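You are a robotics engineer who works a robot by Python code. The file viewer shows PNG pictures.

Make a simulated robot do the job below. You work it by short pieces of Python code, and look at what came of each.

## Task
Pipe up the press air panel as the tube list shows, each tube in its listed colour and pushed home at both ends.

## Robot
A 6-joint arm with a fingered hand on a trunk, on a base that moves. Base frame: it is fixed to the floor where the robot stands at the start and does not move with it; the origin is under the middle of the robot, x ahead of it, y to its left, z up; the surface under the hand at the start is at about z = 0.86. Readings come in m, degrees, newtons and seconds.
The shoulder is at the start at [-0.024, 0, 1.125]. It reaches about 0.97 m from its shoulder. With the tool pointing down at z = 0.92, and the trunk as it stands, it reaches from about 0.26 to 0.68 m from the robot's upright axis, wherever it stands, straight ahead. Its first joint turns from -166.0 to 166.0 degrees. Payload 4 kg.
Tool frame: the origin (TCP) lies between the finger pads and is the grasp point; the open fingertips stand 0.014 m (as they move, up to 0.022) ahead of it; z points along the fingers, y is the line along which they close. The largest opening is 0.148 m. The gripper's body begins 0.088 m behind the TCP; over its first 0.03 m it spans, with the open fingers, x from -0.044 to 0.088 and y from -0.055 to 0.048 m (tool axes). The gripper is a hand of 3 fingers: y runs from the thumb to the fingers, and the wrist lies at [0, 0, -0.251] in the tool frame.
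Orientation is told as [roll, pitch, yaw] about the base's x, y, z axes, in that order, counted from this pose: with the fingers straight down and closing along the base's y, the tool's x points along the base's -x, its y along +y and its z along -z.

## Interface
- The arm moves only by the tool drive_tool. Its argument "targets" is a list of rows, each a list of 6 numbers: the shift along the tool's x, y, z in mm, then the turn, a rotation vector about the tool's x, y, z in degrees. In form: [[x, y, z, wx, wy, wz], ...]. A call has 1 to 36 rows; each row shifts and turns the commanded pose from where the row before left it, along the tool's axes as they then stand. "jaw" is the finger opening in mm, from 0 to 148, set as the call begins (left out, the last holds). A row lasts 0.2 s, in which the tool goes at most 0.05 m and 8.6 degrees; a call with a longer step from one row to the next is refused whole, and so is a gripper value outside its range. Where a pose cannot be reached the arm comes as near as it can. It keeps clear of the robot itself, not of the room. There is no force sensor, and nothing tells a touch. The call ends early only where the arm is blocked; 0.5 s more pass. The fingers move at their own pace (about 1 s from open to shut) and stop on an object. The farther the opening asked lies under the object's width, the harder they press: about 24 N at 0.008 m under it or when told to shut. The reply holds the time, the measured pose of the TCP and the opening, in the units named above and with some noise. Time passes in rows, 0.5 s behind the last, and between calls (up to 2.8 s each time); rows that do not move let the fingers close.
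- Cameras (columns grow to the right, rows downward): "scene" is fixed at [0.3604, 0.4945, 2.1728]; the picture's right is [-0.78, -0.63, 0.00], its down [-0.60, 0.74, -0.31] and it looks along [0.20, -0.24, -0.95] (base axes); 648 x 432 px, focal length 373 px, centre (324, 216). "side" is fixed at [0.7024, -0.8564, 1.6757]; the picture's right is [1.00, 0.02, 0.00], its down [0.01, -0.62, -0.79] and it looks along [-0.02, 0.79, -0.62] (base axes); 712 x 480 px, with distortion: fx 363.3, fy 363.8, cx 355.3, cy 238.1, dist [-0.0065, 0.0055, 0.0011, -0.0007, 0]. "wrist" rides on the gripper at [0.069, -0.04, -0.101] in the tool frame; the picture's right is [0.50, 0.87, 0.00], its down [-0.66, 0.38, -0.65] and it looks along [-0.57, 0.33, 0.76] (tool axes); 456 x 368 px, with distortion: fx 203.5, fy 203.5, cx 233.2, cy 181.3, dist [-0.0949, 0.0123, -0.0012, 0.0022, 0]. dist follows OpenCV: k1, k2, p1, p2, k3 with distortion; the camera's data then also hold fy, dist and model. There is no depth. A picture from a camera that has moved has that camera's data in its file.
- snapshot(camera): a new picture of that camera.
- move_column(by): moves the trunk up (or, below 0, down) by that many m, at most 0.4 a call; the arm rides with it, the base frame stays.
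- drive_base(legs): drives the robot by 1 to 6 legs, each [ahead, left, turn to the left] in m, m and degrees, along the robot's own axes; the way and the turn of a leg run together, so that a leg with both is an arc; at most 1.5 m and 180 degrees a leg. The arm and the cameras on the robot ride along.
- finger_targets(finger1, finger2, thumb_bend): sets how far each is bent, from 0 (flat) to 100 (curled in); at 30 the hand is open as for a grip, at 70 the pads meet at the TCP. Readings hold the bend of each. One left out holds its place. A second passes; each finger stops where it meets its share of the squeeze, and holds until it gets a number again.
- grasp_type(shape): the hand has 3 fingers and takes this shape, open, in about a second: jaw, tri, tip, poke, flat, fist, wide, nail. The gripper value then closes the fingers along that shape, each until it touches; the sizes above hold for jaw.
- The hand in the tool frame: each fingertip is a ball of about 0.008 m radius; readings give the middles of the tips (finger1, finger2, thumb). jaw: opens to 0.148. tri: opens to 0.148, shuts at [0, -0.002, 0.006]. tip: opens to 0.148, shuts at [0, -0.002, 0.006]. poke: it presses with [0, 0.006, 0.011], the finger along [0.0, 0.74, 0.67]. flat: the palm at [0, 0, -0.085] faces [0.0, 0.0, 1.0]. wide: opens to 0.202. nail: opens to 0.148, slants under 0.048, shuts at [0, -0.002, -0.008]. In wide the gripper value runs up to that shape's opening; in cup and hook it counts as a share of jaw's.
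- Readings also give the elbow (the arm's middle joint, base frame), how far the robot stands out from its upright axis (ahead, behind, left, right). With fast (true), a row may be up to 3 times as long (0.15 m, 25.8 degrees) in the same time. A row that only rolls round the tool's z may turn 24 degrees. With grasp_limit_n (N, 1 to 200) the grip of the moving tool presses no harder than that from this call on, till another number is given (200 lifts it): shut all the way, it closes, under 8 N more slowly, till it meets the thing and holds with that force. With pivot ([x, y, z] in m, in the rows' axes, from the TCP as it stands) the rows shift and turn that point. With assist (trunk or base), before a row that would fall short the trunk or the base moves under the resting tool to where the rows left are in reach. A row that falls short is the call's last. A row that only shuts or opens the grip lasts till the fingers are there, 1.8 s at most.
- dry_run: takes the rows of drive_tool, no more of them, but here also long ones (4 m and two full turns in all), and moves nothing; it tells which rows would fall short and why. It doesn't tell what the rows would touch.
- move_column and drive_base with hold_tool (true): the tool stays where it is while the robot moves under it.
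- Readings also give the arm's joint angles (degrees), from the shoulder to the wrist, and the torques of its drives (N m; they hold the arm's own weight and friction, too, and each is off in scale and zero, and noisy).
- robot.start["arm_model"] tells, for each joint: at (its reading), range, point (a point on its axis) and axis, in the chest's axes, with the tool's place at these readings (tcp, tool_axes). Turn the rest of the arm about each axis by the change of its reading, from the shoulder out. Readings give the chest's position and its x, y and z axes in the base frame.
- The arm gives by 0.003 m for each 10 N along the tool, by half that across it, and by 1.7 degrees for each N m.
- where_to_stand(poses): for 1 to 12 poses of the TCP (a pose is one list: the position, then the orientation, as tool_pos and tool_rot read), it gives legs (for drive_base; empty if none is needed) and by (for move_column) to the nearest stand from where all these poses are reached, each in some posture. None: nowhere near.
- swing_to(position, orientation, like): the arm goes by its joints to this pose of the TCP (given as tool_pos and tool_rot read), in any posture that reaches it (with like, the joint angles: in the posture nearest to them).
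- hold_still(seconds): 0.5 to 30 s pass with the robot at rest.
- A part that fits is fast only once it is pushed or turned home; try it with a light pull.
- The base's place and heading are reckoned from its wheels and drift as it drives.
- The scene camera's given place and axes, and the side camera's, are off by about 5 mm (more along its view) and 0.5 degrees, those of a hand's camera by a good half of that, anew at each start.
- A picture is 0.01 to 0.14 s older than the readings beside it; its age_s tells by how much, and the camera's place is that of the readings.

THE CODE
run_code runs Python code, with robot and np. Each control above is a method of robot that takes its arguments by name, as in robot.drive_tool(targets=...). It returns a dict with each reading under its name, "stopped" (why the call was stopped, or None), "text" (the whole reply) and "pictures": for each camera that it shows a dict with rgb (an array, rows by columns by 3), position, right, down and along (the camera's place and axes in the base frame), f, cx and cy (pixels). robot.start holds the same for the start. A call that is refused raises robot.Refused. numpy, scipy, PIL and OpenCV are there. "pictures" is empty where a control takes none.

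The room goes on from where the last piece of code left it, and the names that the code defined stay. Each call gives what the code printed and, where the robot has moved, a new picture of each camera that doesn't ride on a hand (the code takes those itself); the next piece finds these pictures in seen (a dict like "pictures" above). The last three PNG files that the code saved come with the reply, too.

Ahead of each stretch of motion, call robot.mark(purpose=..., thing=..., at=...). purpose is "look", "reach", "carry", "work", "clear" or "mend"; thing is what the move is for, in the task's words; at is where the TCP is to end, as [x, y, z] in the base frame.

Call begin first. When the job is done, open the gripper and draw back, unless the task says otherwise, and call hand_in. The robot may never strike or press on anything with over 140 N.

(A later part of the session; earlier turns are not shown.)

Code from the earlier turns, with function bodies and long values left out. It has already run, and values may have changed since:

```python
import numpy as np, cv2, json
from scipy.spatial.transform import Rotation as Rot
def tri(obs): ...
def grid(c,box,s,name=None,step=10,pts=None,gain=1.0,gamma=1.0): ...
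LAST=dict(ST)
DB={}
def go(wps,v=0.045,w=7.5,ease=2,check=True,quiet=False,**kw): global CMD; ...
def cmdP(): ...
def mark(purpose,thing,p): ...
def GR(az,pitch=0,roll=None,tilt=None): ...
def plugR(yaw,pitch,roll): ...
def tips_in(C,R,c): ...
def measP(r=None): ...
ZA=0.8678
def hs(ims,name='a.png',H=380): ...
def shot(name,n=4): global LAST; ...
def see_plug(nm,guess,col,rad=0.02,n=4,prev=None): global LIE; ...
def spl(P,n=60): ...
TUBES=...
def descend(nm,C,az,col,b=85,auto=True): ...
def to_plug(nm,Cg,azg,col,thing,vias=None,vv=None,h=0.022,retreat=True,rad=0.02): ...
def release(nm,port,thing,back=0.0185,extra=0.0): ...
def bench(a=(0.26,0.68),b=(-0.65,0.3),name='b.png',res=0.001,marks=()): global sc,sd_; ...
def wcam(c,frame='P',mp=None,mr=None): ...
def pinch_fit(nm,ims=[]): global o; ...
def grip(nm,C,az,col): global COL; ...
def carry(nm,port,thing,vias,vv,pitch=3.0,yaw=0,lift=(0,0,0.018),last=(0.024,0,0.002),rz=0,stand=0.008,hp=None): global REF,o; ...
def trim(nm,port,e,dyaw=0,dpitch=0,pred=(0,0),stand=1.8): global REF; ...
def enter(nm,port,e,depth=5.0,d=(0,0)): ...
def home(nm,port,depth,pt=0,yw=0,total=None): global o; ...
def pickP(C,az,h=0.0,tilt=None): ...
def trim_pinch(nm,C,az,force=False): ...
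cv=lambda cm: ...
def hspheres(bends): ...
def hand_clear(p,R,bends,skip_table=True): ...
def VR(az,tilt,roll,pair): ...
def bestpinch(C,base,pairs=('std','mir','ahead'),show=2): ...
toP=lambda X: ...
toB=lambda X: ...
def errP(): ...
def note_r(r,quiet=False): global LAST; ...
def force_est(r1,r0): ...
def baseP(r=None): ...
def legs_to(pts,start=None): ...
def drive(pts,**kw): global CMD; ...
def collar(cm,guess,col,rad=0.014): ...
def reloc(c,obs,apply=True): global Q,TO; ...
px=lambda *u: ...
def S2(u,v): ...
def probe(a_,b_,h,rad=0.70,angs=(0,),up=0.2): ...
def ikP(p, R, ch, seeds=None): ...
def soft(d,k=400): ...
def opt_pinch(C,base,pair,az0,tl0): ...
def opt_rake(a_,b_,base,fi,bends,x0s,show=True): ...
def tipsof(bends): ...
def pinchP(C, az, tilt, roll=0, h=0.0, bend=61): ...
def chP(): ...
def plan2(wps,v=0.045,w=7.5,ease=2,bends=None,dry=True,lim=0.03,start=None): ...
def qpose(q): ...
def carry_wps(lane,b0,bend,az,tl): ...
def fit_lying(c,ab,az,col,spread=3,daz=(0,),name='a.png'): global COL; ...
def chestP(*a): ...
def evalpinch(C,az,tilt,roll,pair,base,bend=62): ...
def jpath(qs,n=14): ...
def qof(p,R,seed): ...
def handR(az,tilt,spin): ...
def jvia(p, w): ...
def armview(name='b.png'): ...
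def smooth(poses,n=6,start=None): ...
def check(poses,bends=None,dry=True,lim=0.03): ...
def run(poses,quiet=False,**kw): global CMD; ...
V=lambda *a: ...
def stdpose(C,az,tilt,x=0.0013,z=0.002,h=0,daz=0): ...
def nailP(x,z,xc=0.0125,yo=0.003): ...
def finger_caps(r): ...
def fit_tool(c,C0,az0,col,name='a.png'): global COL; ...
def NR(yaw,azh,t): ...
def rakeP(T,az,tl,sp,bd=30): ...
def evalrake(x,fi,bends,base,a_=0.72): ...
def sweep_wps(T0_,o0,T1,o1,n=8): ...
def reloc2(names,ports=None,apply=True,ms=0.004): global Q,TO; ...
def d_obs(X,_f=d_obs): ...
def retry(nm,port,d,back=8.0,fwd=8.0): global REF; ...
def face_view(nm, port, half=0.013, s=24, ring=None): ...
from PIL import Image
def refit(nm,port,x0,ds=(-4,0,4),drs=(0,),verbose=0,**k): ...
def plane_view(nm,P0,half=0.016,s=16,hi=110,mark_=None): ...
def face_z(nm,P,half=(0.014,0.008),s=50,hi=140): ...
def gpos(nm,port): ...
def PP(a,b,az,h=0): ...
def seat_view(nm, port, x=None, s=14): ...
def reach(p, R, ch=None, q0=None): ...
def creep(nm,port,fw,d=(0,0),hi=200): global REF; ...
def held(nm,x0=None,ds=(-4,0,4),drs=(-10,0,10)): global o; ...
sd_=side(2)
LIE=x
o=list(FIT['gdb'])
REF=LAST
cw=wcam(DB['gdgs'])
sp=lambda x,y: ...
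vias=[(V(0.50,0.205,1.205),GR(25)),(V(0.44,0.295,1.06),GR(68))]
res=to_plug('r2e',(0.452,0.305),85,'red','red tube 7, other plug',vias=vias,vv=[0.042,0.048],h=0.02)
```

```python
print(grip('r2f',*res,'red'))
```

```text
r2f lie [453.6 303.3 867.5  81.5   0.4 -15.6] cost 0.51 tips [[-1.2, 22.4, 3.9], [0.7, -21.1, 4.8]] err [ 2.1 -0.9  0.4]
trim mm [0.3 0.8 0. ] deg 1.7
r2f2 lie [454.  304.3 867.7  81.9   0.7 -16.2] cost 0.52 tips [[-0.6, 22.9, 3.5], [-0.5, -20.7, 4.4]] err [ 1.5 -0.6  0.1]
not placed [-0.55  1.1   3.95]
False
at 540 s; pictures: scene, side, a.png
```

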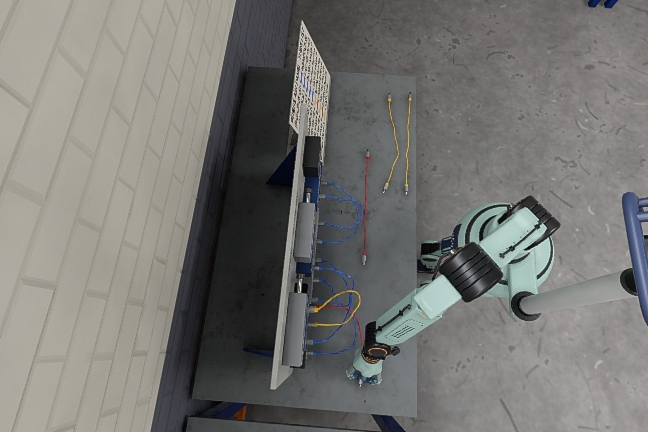

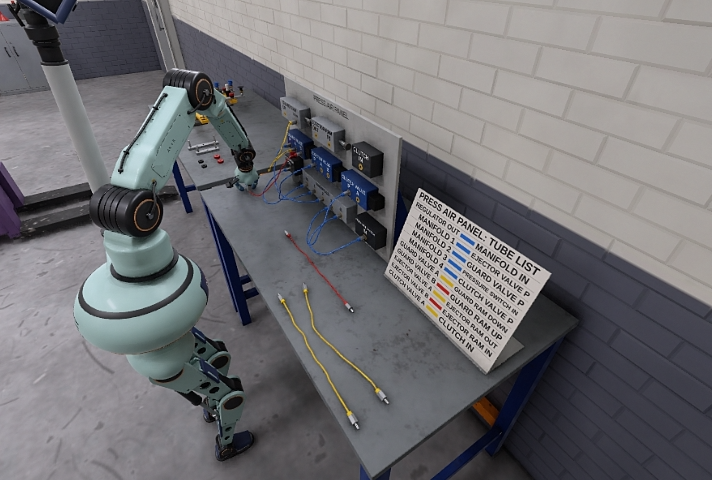

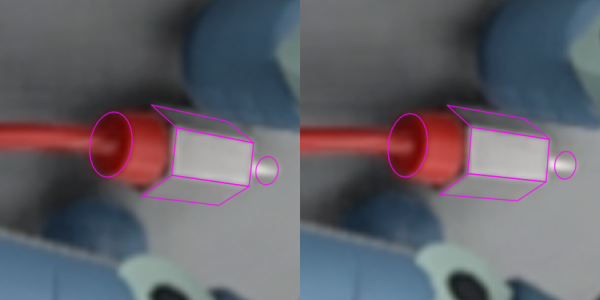

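```python
p,R=cmdP();go([(p+V(0.5,1.6,-0.7)*1e-3,R)],v=0.006,ease=1,quiet=True)
C,az,im=see_plug('r2g',(0.4535,0.300),'red',prev=LIE)
tp=tips_in(C,plugR(az,0,0),{'r':LAST})[:2].mean(0);print(tp)
if -0.3<tp[0]<3.0 and abs(tp[1])<2.4 and 2.2<tp[2]<5.8:print(pinch_fit('r2g',[im]))
```

```text
r2g lie [452.8 303.8 867.5  81.7   0.2 -15.7] cost 0.45 tips [[1.5, 22.4, 2.6], [1.8, -21.2, 3.5]] err [ 0.4 -0.7 -0.2]
[1.65 0.6  3.05]
pinch [[12.2, 3.2, 2.2], [-12.4, 3.9, 2.1]] [70.0, 70.0, 100.0] dz 0.5
  0.620 [  4.1  -0.   -4.   14.8   2.6 -14.1]
  0.630 [  5.4   0.   -4.6  18.2   7.4 -11.9]
  0.631 [  4.    0.1  -4.2  12.1   2.8 -13.6]
pinch at [-2.1  0.5  3.7] [  4.5  -0.1  -4.3  15.1   4.  -13.8]
True
at 542 s; pictures: scene, side, a.png
```

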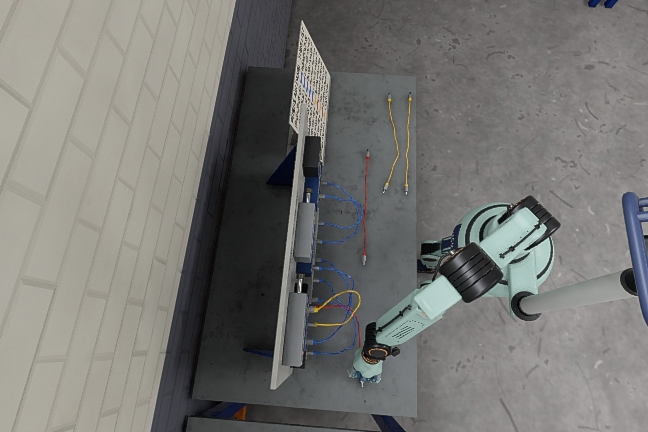

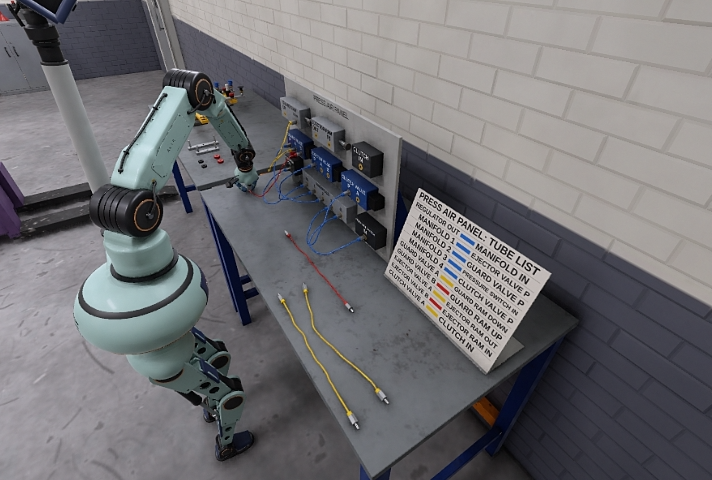

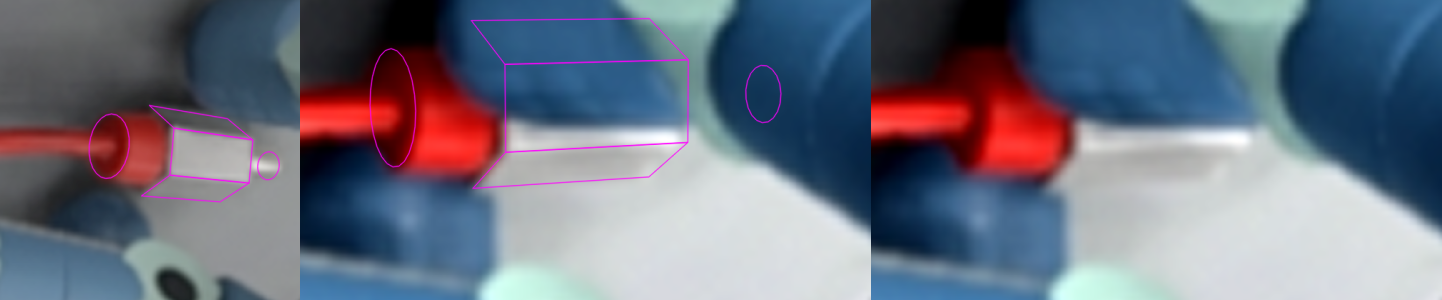

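```python
mark('mend','red tube 7, other plug',cmdP()[0])
note_r(robot.finger_targets(finger1=61,finger2=61),True)
c=shot('r2h',6);x,im=fit_lying(c,(0.453,0.303),94,'red',spread=2,daz=(-6,6));LIE=x;C=V(x[0]/1e3,x[1]/1e3,ZA);az=x[3]
print(tips_in(C,plugR(az,0,0),c),errP());hs([im],H=400)
```

```text
[451.6 299.8 867.2  91.6   1.1  37.3] 0.54
[451.6 299.7 867.4  91.6   1.1  37.8] 0.54
[451.6 299.8 867.4  91.4   1.2  36.6] 0.54
[[ 10.7  21.    4. ]
 [  1.2 -22.    3.2]
 [ -0.7   0.8  52.1]] [ 0.0004 -0.0007  0.    ]
at 543 s; pictures: scene, side, a.png
```

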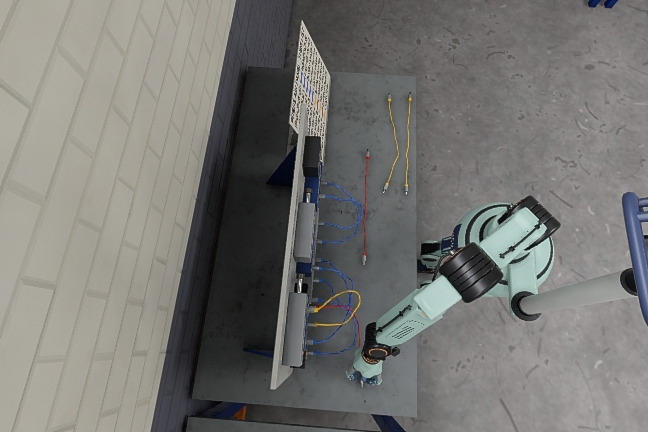

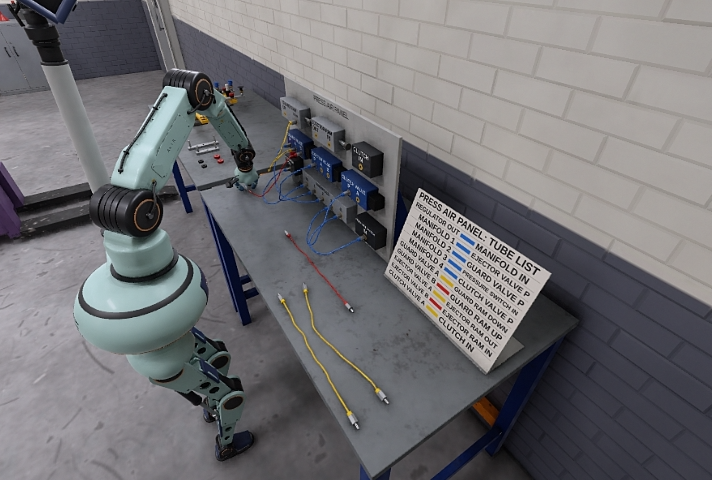

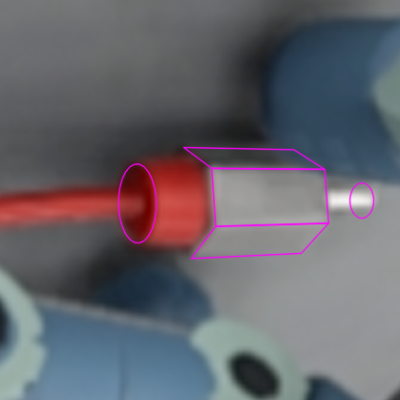

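```python
dr=V(np.cos(np.radians(az)),np.sin(np.radians(az)),0)
trim_pinch('',C-dr*0.0012,az,force=True);C,az,im=see_plug('r2i',C[:2]-0.004*dr[:2],'red',prev=LIE)
tp=tips_in(C,plugR(az,0,0),{'r':LAST})[:2].mean(0);print(tp)
if -0.9<tp[0]<1.3 and abs(tp[1])<2.4 and 2.2<tp[2]<5.0:print(pinch_fit('r2i',[im]))
```

```text
trim mm [ 1.9 -6.2  0.7] deg 10.0
r2i lie [451.3 299.2 867.5  90.9   0.2  37.9] cost 0.65 tips [[2.4, 19.6, 3.6], [0.8, -22.7, 3.5]] err [ 1.  -0.9 -0.2]
[ 1.6  -1.55  3.55]
at 544 s; pictures: scene, side
```

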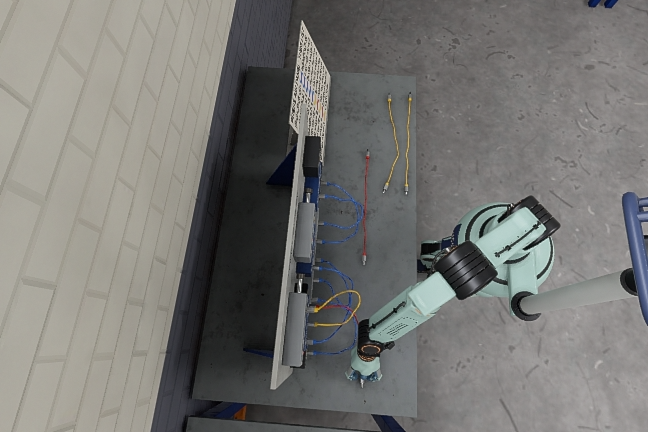

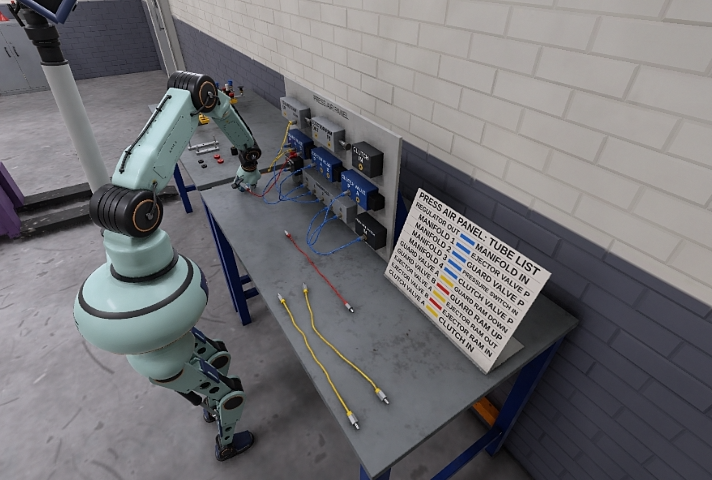

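```python
p,R=cmdP();go([(p+V(-1.2,-1.3,-0.2)*1e-3,R)],v=0.006,ease=1,quiet=True)
C,az,im=see_plug('r2j',C[:2]-0.004*dr[:2],'red',prev=LIE)
tp=tips_in(C,plugR(az,0,0),{'r':LAST})[:2].mean(0);print(tp)
if -1.0<tp[0]<1.2 and abs(tp[1])<2.4 and 2.2<tp[2]<5.0:print(pinch_fit('r2j',[im]))
```

```text
r2j lie [451.7 300.6 867.4  92.4   0.3  40.2] cost 0.62 tips [[0.9, 21.8, 3.5], [-1.7, -20.4, 3.4]] err [ 0.2 -0.4 -0.1]
[-0.4   0.7   3.45]
pinch [[9.6, 0.8, -0.2], [-10.7, 0.5, -0.3]] [71.0, 71.0, 100.0] dz -0.3
  0.528 [ 5.7 -1.1 -4.8 -6.4 -2.5 41.4]
  0.530 [ 6.  -0.5 -4.1 -2.8  1.8 40.8]
  0.531 [ 5.9 -1.2 -5.  -6.5 -2.7 41.7]
pinch at [-7.6 -0.3  4.7] [ 5.9 -1.  -4.7 -5.4 -1.5 41.8]
True
at 546 s; pictures: scene, side, a.png
```

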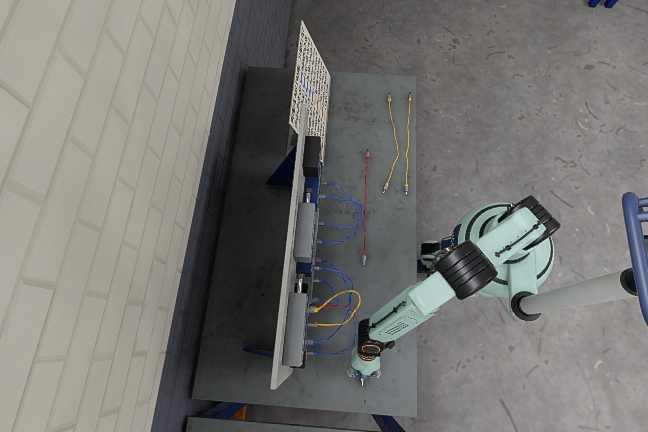

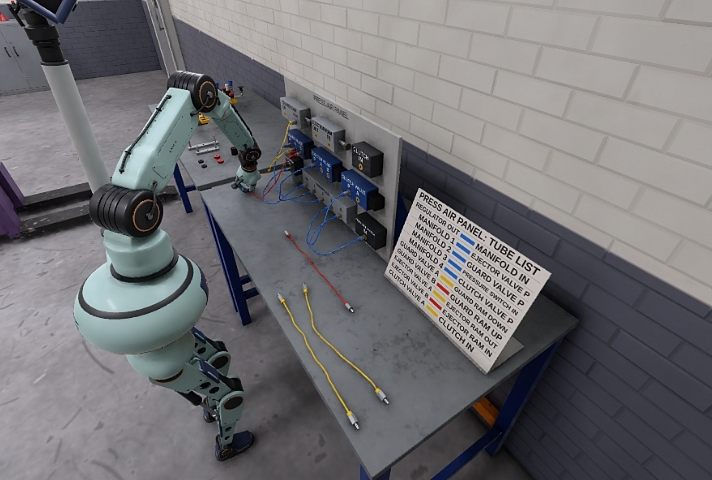

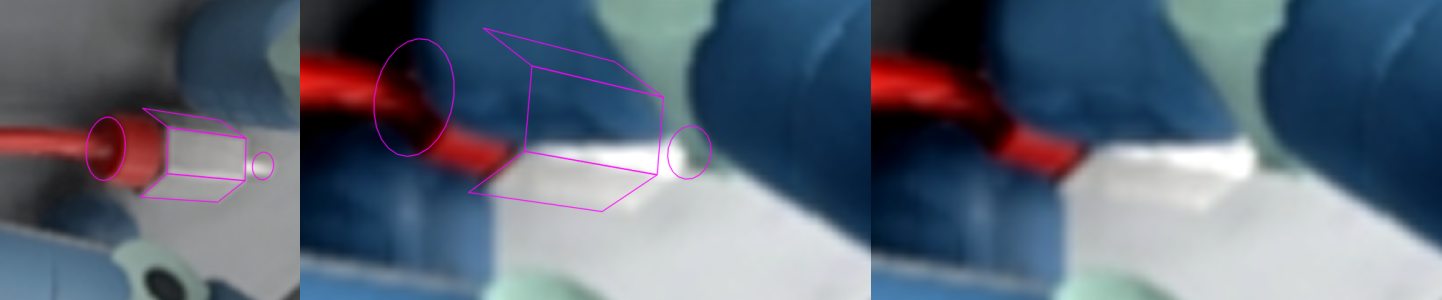

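```python
TUBES.pop('r7');o=list(o);o[1]=np.array([6.4,-0.4,-4.2,-2,3,41.])
res=carry('gua','GR_UP','red tube 7 to GUARD RAM UP',[(V(0.445,0.30,0.98),GR(80)),(V(0.465,0.295,1.10),GR(52)),(V(0.515,0.258,1.178),GR(20))],[0.035,0.045,0.04],pitch=6,stand=0.010,lift=(0,0,0.018),last=(0.026,-0.004,0),rz=3)
```

```text
tubes {'t3': (25, 0, 'hand'), 'y6': (28, 0, 'hand')} of 19
n 19 maxerr 0.0 qmin [-47.  23.   0.  60. -18.  25. -93.] qmax [-39.  48.   0.  98.  44.  68.  45.] dq [ 1.  4.  0.  6.  8.  6. 15.]
clear mm: {'finger-table': (6, 0), 'finger-top': (29, 18)}
t 550.2 stop None P [0.5803 0.2294 1.1882] err [-0.8 -0.5  1.2] q [-41.3, 34.6, 0.0, 60.5, -16.0, 67.6, 44.5]
  0.777 [ 7.1 -0.3 -4.5 -2.8  4.  34.2]
  0.803 [ 6.7  0.1 -4.1 -1.   5.7 35. ]
  0.806 [ 7.2 -0.4 -4.5 -2.8  3.7 32.2]
  0.808 [ 6.8  0.  -4.3 -2.3  4.5 43.5]
gua 0.78 [ 7.  -0.2 -4.4 -2.2  4.5 33.8] sp 1.9 pinch [-7.4 -0.5  5.5] ring [ 0.5 -0.1] 49/56 | tip-ring [-7.6 -2.  -0.5] u -1.8 v 1.1 yaw -2.2 pitch -1.6 | tips [[9.6, 0.8, -0.2], [-10.4, 2.2, -0.3]] err [-0.3 -0.9  0.8]
gua REG [2.2 4.6] vis 1.02 cost 0.25 con 25 dist 0.356
gua M_IN [ 0.4 -2. ] vis 1.04 cost 5.35 con 24 dist 0.415
gua M2 [ 0.9 -1.5] vis 1.07 cost 0.04 con 18 dist 0.496
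at 550 s; pictures: scene, side, a.png
```

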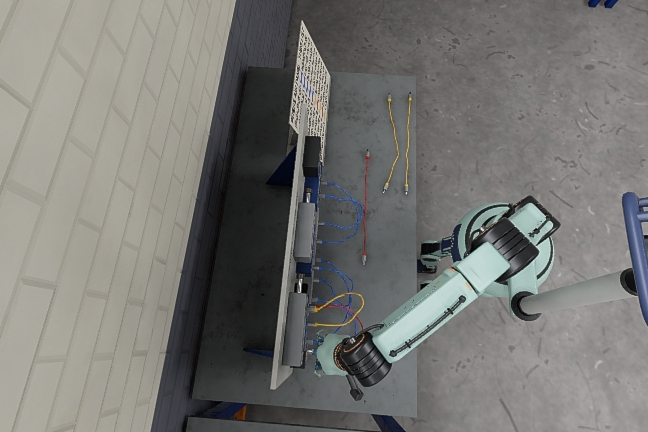

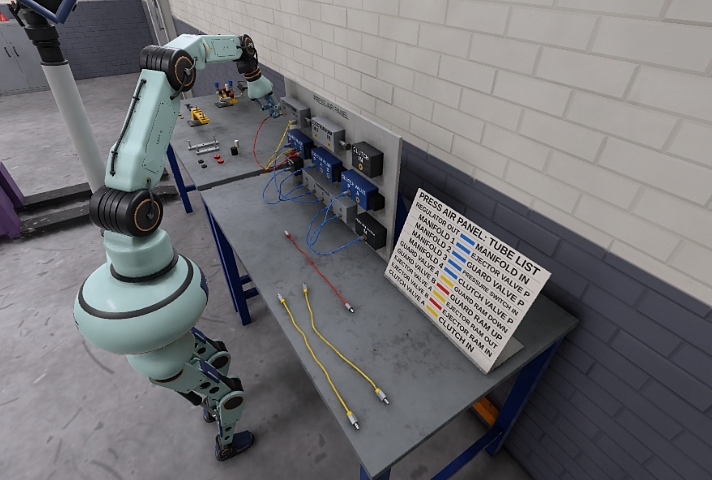

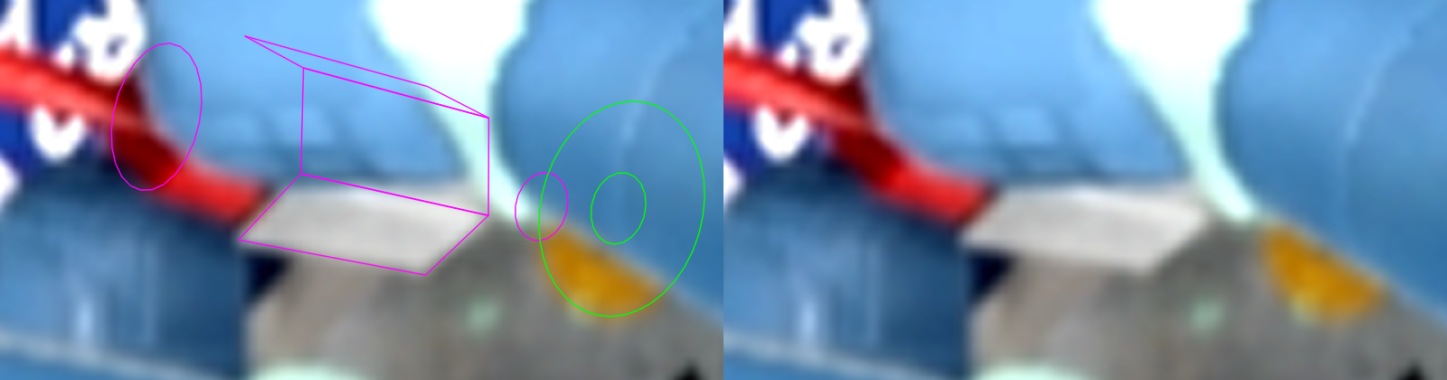

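```python
mark('work','red tube 7 into GUARD RAM UP',cmdP()[0]+[0.024,0,0])
e,yw,pt,i1=trim('gub','GR_UP',res[0],1.0,1.5,pred=(0.5,-0.2),stand=2.4)
Pr=gpos('gub','GR_UP');J,I=face_z('gub',Pr,hi=200);hs([i1,J],H=300)
for ro in(34,44):refit('gub','GR_UP',np.r_[o[1][:5],ro],ds=(-2,2))
```

```text
gub 0.85 [ 7.2 -0.1 -4.5 -2.5  4.9 32.6] sp 0.7 pinch [-7.5 -0.6  5.7] ring [1.  0.5] 74/47 | tip-ring [-1.3 -0.9 -1.5] u -1.7 v -0.5 yaw -1.4 pitch 0.5 | tips [[9.6, 0.8, -0.2], [-10.4, 2.2, -0.3]] err [-0.2 -0.4 -0.1]
  G-ring [-42.8  -0.5   3.8] u 2.3 v 3.0 TCP [ 586.79  230.02 1185.92]
gub 0.86 [ 7.4 -0.3 -4.7 -2.1  5.4 32.9] sp 0.6 pinch [-7.7 -0.4  6. ] ring [1.  0.4] | tip-ring [-1.  -0.8 -1.3] u -1.5 v -0.4 yaw -1.1 pitch 1.1
gub 0.88 [ 7.6 -0.4 -4.9 -2.1  5.2 43.1] sp 0.1 pinch [-7.9 -0.2  6.3] ring [1.  0.4] | tip-ring [-0.8 -0.9 -1.7] u -1.9 v -0.6 yaw -1.0 pitch 1.0
at 551 s; pictures: scene, side, a.png
```

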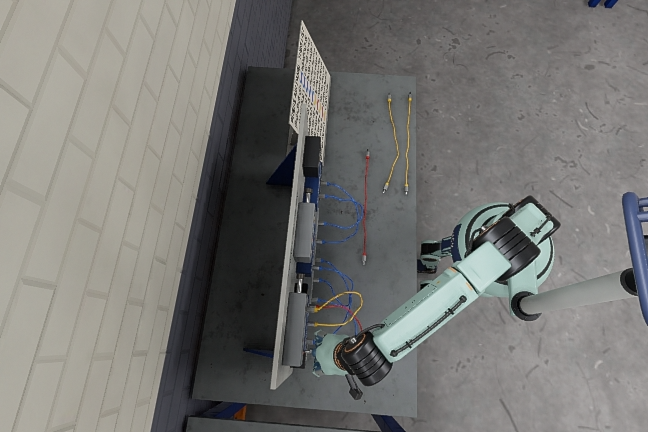

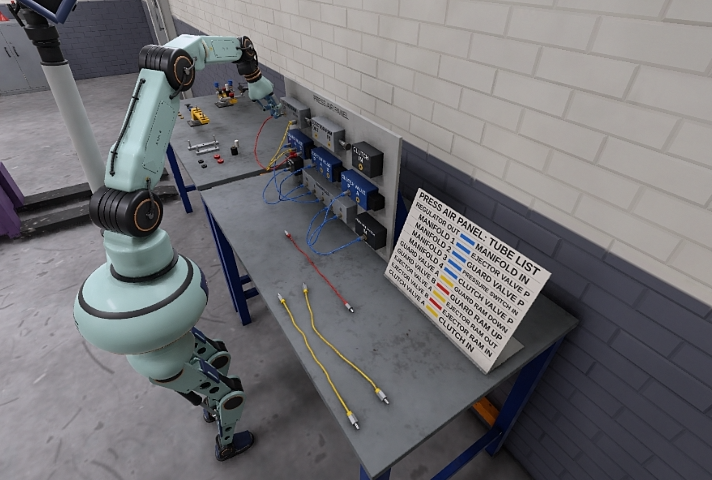

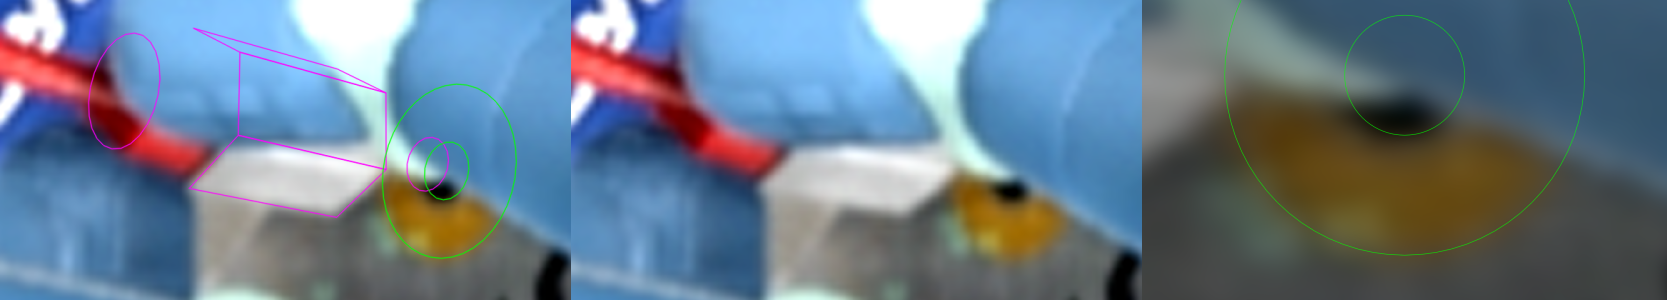

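```python
e=creep('guc','GR_UP',0.9,(-0.35,0.6))
```

```text
F [-0.  -0.  -0.3]
guc 0.78 [ 7.3 -0.3 -4.6 -1.8  5.3 32.9] sp 0.5 pinch [-7.5 -0.4  5.8] ring [0.6 0.3] 72/46 | tip-ring [-0.3 -0.6 -0.6] u -0.8 v 0.1 yaw -1.0 pitch 0.9 | tips [[9.6, 0.8, -0.2], [-10.4, 2.2, -0.3]] err [-0.2 -0.3 -0. ]
  G-ring [-41.9  -0.4   4.6] u 3.0 v 3.5 TCP [ 587.66  229.74 1186.59]
at 552 s; pictures: scene, side, a.png
```

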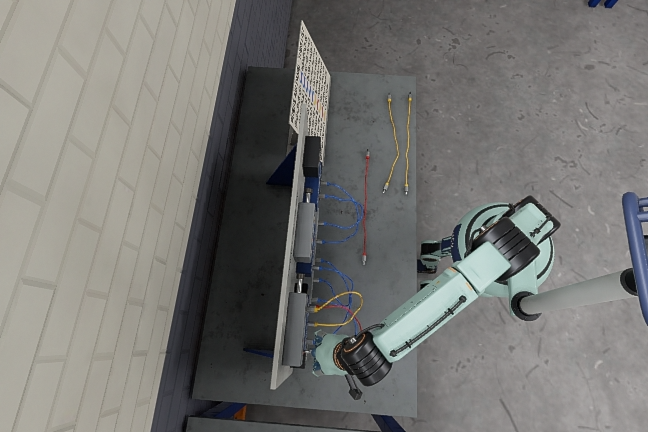

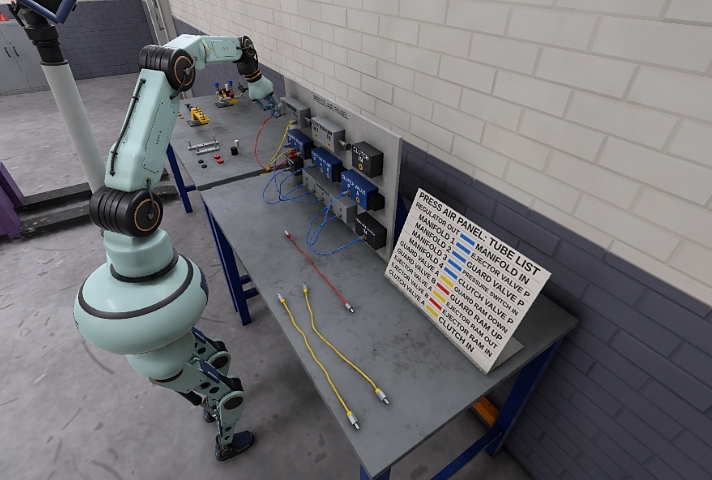

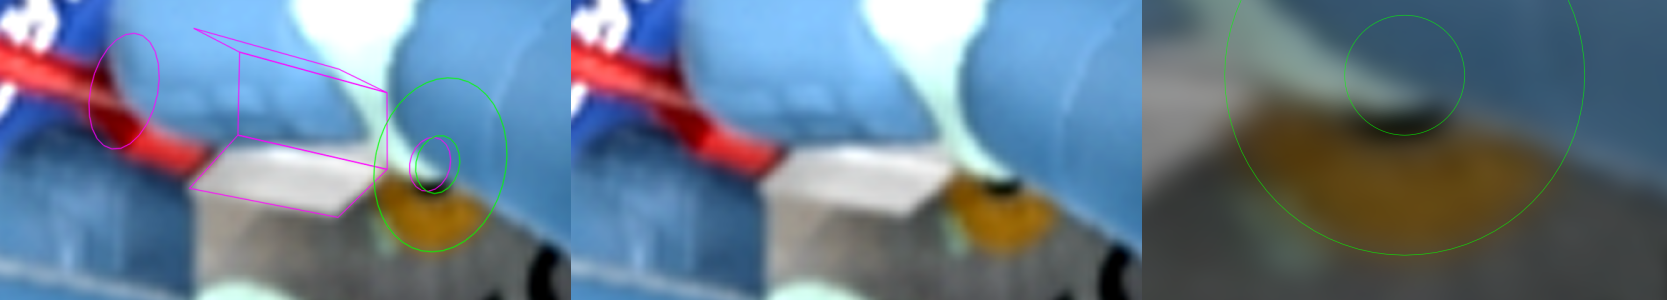

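```python
e,yw,pt,i1=enter('gud','GR_UP',e,depth=4.0,d=(-0.2,0.32));hs([i1],H=330);F=force_est(LAST,REF);gpos('gud','GR_UP')
if e[0]>2.8 and F[0]<5.5:
    d=home('gue','GR_UP',e[0],pt=1,total=(26.8-e[0])*1e-3);print(d)
```

```text
F [1.5 0.2 0.3]
gud 0.73 [ 6.9 -0.3 -4.5 -2.4  4.7 33.8] sp 0.8 pinch [-8.1 -0.1  4.8] ring [0.2 1. ] 76/30 | tip-ring [ 4.8 -1.8 -0.9] u -1.9 v 0.7 yaw -1.4 pitch 0.5 | tips [[9.6, 0.8, -0.2], [-9.6, 0.2, 0.8]] err [-0.1 -1.5  0.3]
  G-ring [-37.3  -0.9   3.6] u 1.9 v 3.2 TCP [ 593.06  228.36 1187.19]
F [10.7  0.4  0.9] lean 0.0
gue fit 0.84 [-0.2  0.3 -5.4 -3.9  2.4 40.3] pinch [-6.4 -0.5  5.8] ring [-0.9  0.2] | tip-port [15.4 -0.8 -0.7] yaw -2.8 pitch -1.9 tips [[10.2, -3.5, -2.3], [-9.7, -4.8, -2.5]] err [-4.3 -0.3  0.6]
15.399395530810489
at 554 s; pictures: scene, side, a.png
```

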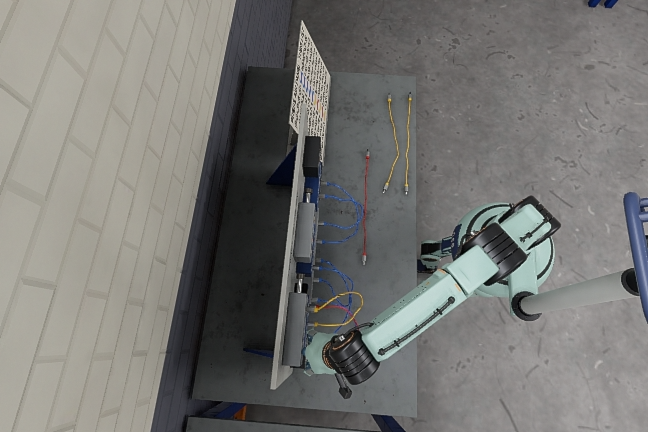

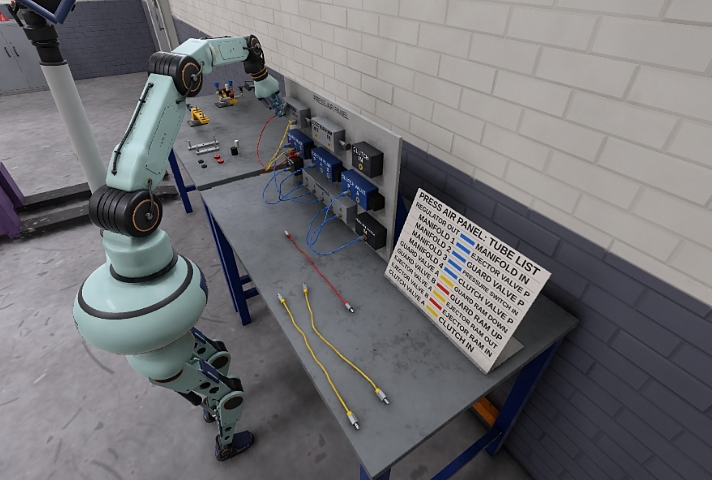

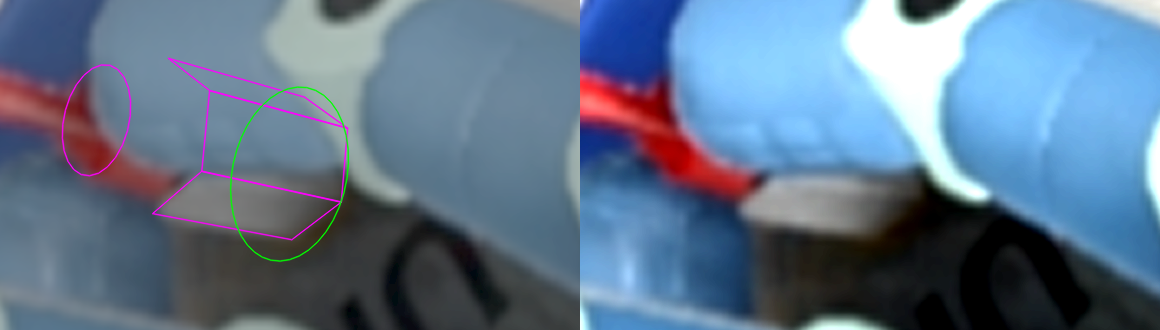

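```python
print(release('guf','GR_UP','red tube 7 at GUARD RAM UP',back=0.019,extra=0.003))
bench(a=(0.26,0.68),b=(-0.87,0.1),res=0.0007)
```

```text
F [13.5  0.5  2.7]
F [-3.9 -0.   1.6]
guf fit 0.83 [ 7.9  1.  -3.6 -2.7  2.6 40.7] pinch [-6.5 -1.1  4. ] ring [-1.5 -3.9] | tip-port [14.  -0.5 -0.7] yaw -1.6 pitch -1.7 tips [[9.9, 2.6, 1.2], [-9.5, 3.5, 0.9]] err [ 2.1 -1.5 -0.9]
GR_UP seat: cost 0.56 gap 0.6 mm ring [0.  0.5] roll,yaw,pitch [12.5 -1.5  0.8]
True
at 557 s; pictures: scene, side, a.png, b.png
```

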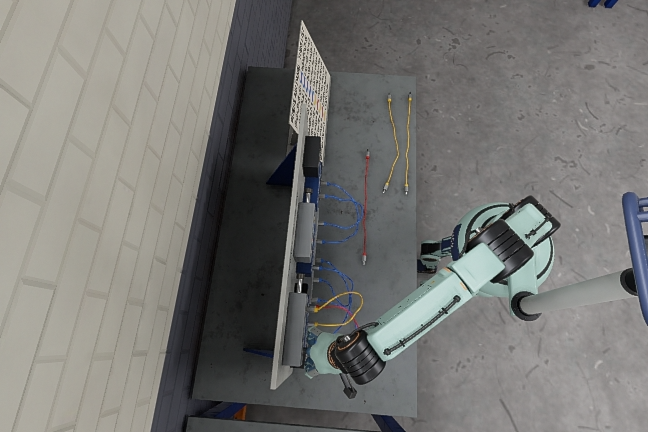

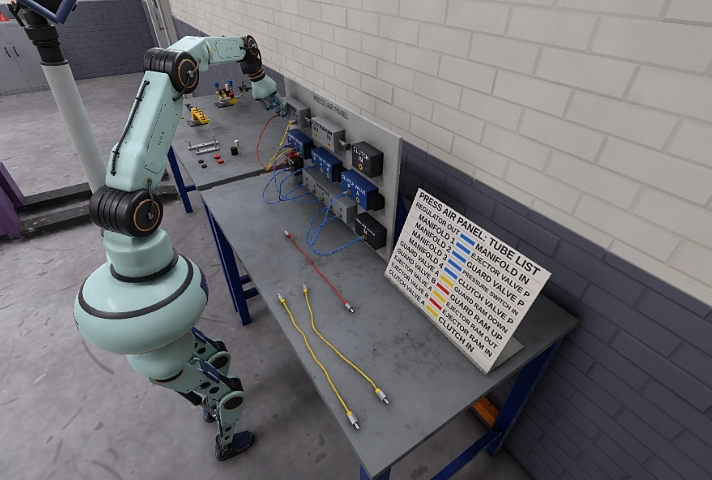

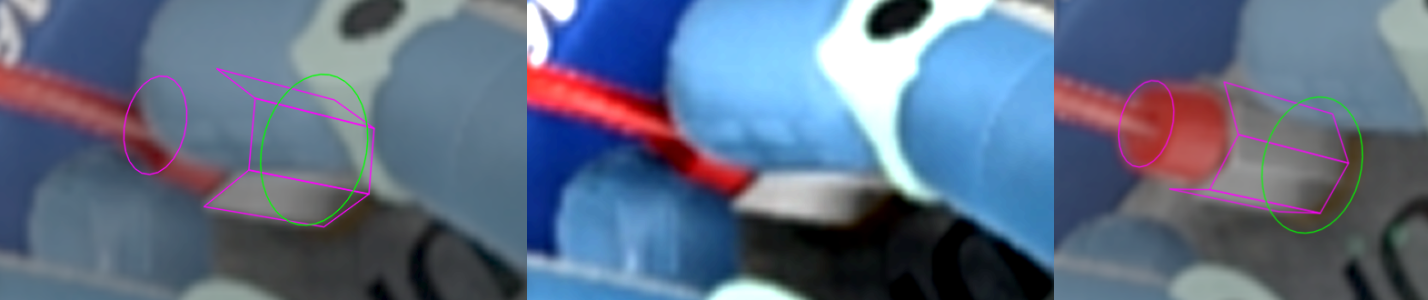

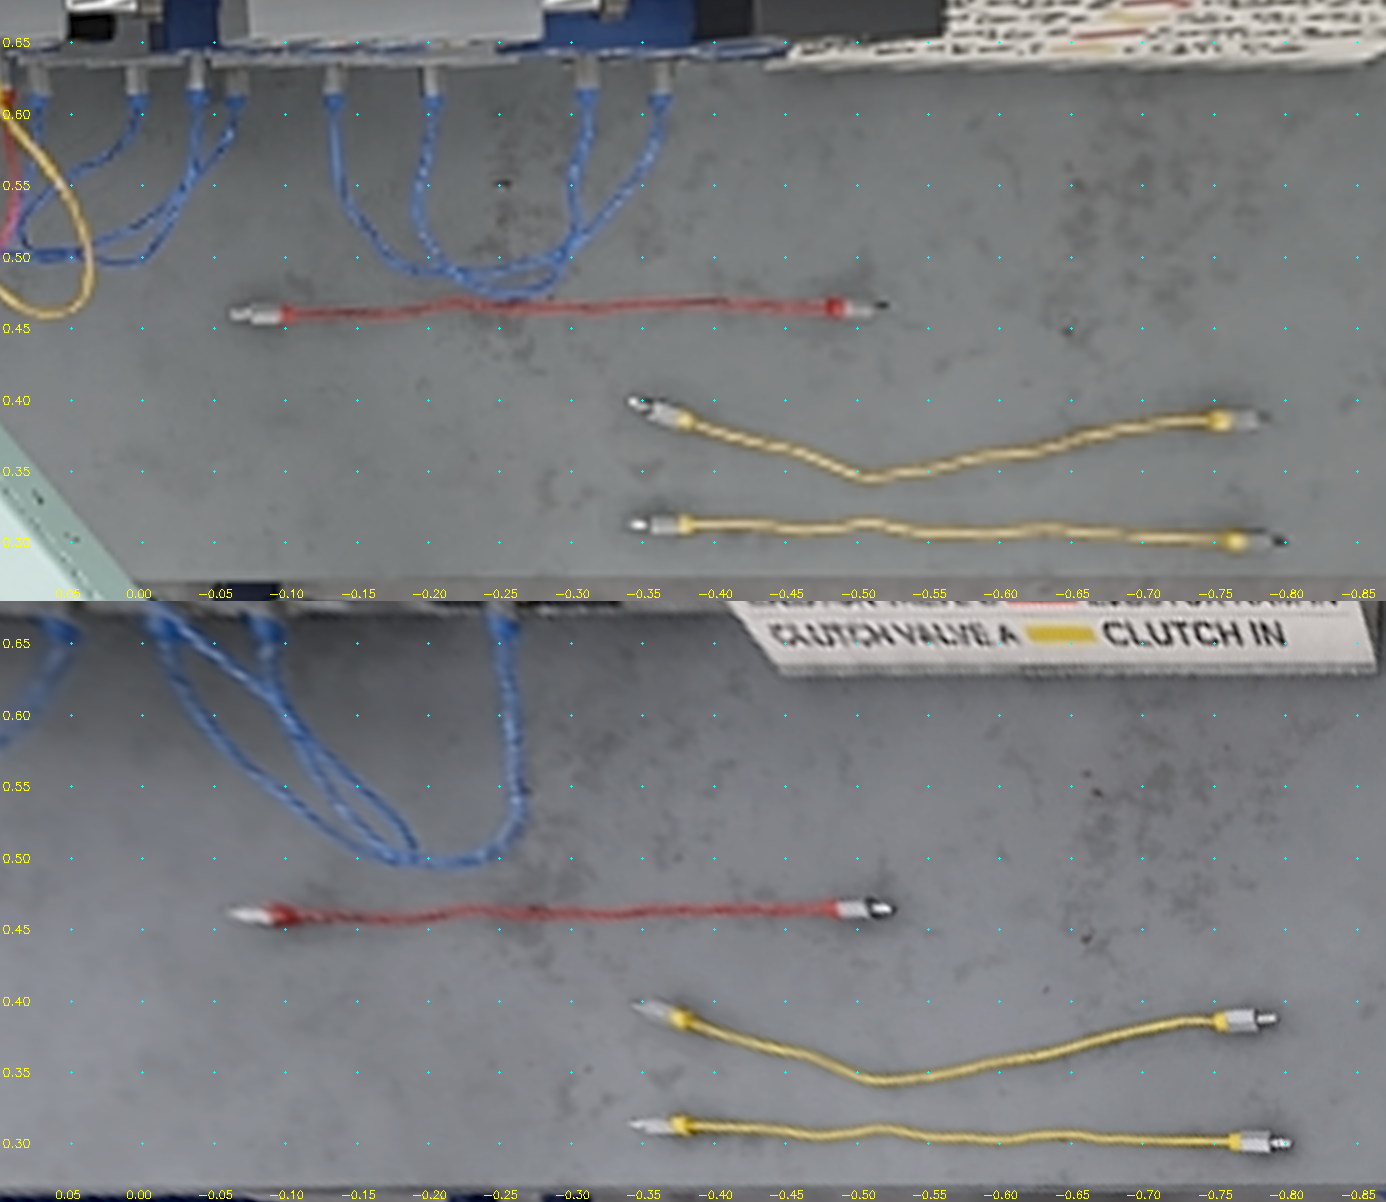

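```python
TUBES['r7']=spl([[0.603,0.111,1.062],[0.555,0.112,1.04],[0.505,0.13,1.015],[0.465,0.165,1.025],[0.452,0.20,1.07],[0.485,0.22,1.125],[0.545,0.227,1.165],[0.603,0.229,1.182]])
TUBES['y6']=spl([[0.603,0.159,1.062],[0.558,0.157,1.045],[0.505,0.145,1.02],[0.47,0.12,1.035],[0.465,0.10,1.07],[0.495,0.095,1.115],[0.55,0.108,1.155],[0.603,0.129,1.182]])
COL='yellow'
vias=[(V(0.50,0.16,1.235),GR(3)),(V(0.425,-0.05,1.18),GR(22)),(V(0.392,-0.31,1.0),GR(58))]
res=to_plug('y8a',(0.389,-0.374),70,'yellow','yellow tube 8',vias=vias,vv=[0.042,0.05,0.05],h=0.02)
```

```text
tubes {'r7': (28, 2, 'finger')} of 21
n 21 maxerr 0.0 qmin [ -42.  -12.    0.   58.  -21.   34. -149.] qmax [ 45.  39.   0. 135.  44.  68.  47.] dq [10.  8.  0. 12. 13.  6. 25.]
clear mm: {'finger-top': (13, 0), 'finger-table': (23, 20)}
t 561.8 stop None P [ 0.3852 -0.3861  0.8883] err [ 0.4 -0.3 -3.3] q [45.0, 39.6, 0.0, 113.0, 39.3, 43.2, -149.3]
y8a lie [ 386.3 -373.7  867.7   69.4    4.1   44.7] cost 0.56 tips [[2.3, 19.0, 21.5], [2.6, -24.9, 21.0]] err [ 0.7  0.4 -2.8]
at 562 s; pictures: scene, side, a.png
```

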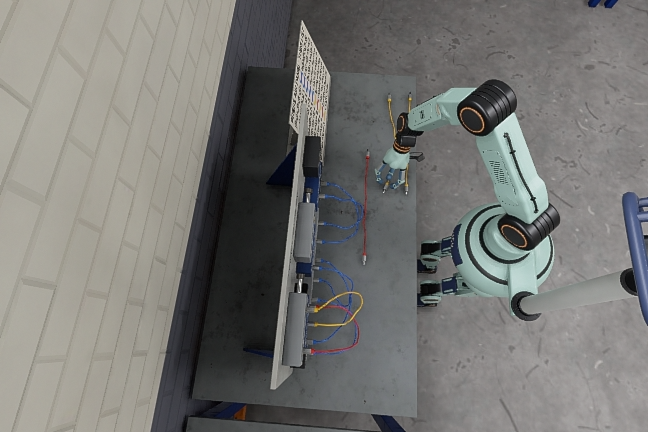

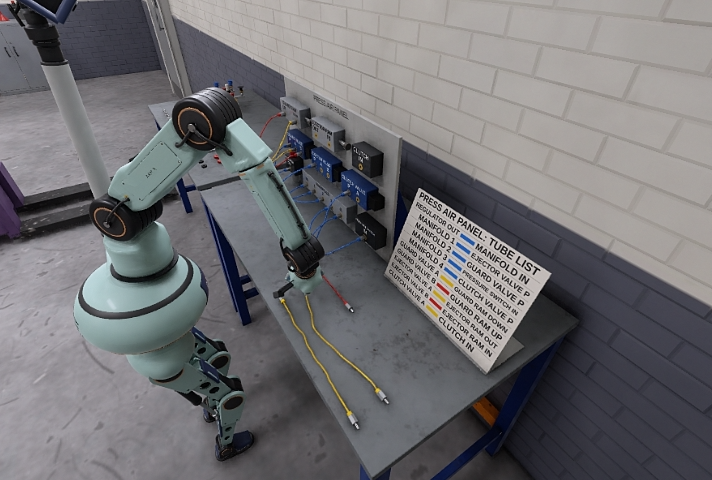

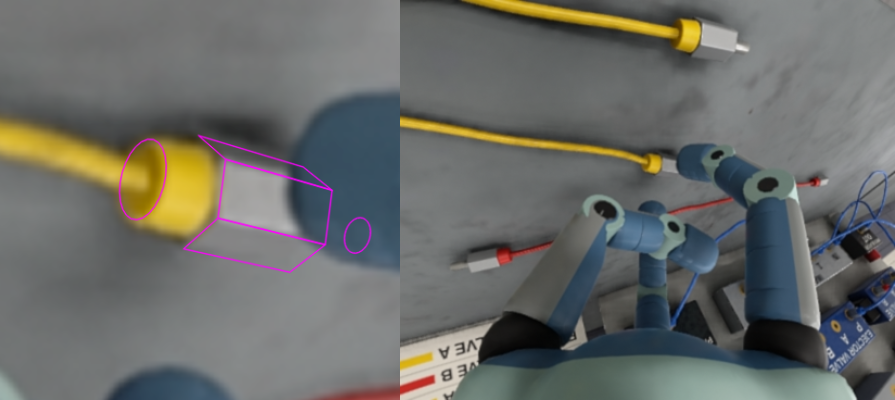

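```python
AX=-0.0025
def trim_pinch(nm,C,az,force=False):
    pm,Rm=measP();pt,Rt=pickP(C,az);p,R=cmdP()
    tp=tips_in(C,plugR(az,0,0),{'r':LAST})[:2].mean(0);ang=np.degrees(Rot.from_matrix(Rt@R.T).magnitude())
    if ang>4:d=(pt-pm)*[.85,.85,0];d[2]=pt[2]-p[2]
    else:d=plugR(az,0,0)@(V(0.5,0,3.3)-tp)*1e-3*[.85,.85,.7];Rt=R if ang<2.5 else Rt
    print('trim mm',np.round(d*1e3,1),'deg %.1f'%ang)
    if not(-0.7<tp[0]<1.5 and abs(tp[1])<1.9 and 2.3<tp[2]<4.4) or ang>4 or force:
        go([(p+d,Rt)],v=0.006,w=5,ease=1,quiet=True);return True
def grip(nm,C,az,col):
    global COL
    COL=col;C,az,ims=descend(nm,C,az,col)
    tp=tips_in(C,plugR(az,0,0),{'r':LAST})[:2].mean(0)
    if not(-0.9<tp[0]<1.6 and abs(tp[1])<2.4 and 2.2<tp[2]<4.8):print('not placed',tp);hs(ims,H=300);return False
    return pinch_fit(nm,ims)
print(grip('y8b',*res,'yellow'))
```

```text
y8b lie [ 386.5 -373.8  867.7   69.9    0.9   45.7] cost 0.65 tips [[0.6, 23.3, 2.5], [-0.2, -21.1, 2.6]] err [-0.1  0.1 -1.3]
trim mm [ 1.  -0.1  0.5] deg 0.5
pinch [[11.1, 4.6, 2.8], [-8.3, 0.0, 0.6]] [69.0, 72.0, 100.0] dz -1.4
  0.826 [ 4.7  0.7 -6.7 -5.4  6.7 59.7]
  0.827 [ 4.9  0.6 -6.5 -4.2  9.4 57.8]
  0.847 [ 4.2  0.8 -6.5 -7.7  4.4 58.1]
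pinch at [-3.2  0.4  6.1] [ 4.6  0.7 -6.6 -5.8  6.8 58.5]
False
at 565 s; pictures: scene, side, a.png
```

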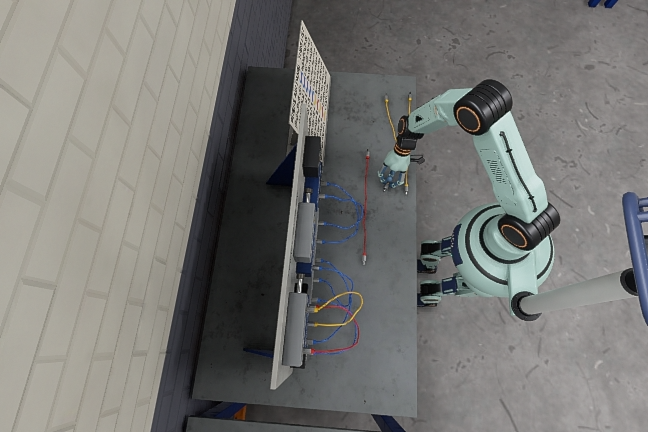

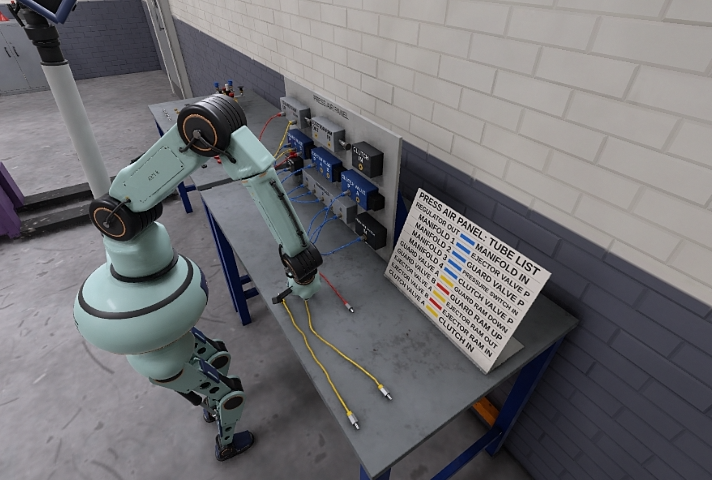

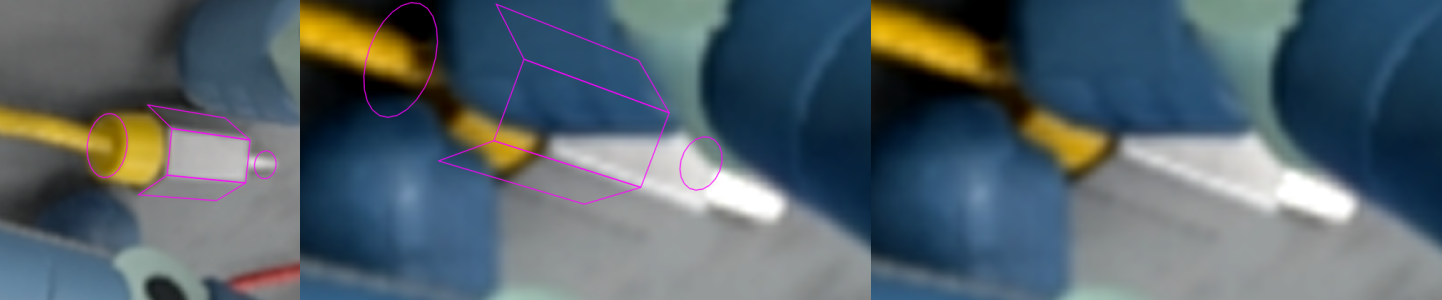

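```python
mark('mend','yellow tube 8',cmdP()[0])
note_r(robot.finger_targets(finger1=61,finger2=61),True)
c=shot('y8c',6);x,im=fit_lying(c,(0.388,-0.369),58,'yellow',spread=2,daz=(-6,6));LIE=x;C=V(x[0]/1e3,x[1]/1e3,ZA);az=x[3]
print(tips_in(C,plugR(az,0,0),c),errP());hs([im],H=400)
```

```text
[ 385.4 -372.2  867.6   67.5    0.8   47.1] 0.61
[ 385.4 -372.2  867.7   67.9    1.4  -13.6] 0.62
[ 385.  -372.4  867.9   67.5    0.4  -12.4] 0.62
[[ -3.7  21.6   3. ]
 [ -1.8 -21.8   2.9]
 [ -7.4  -0.9  50.5]] [-0.0008 -0.0003 -0.0009]
at 566 s; pictures: scene, side, a.png
```

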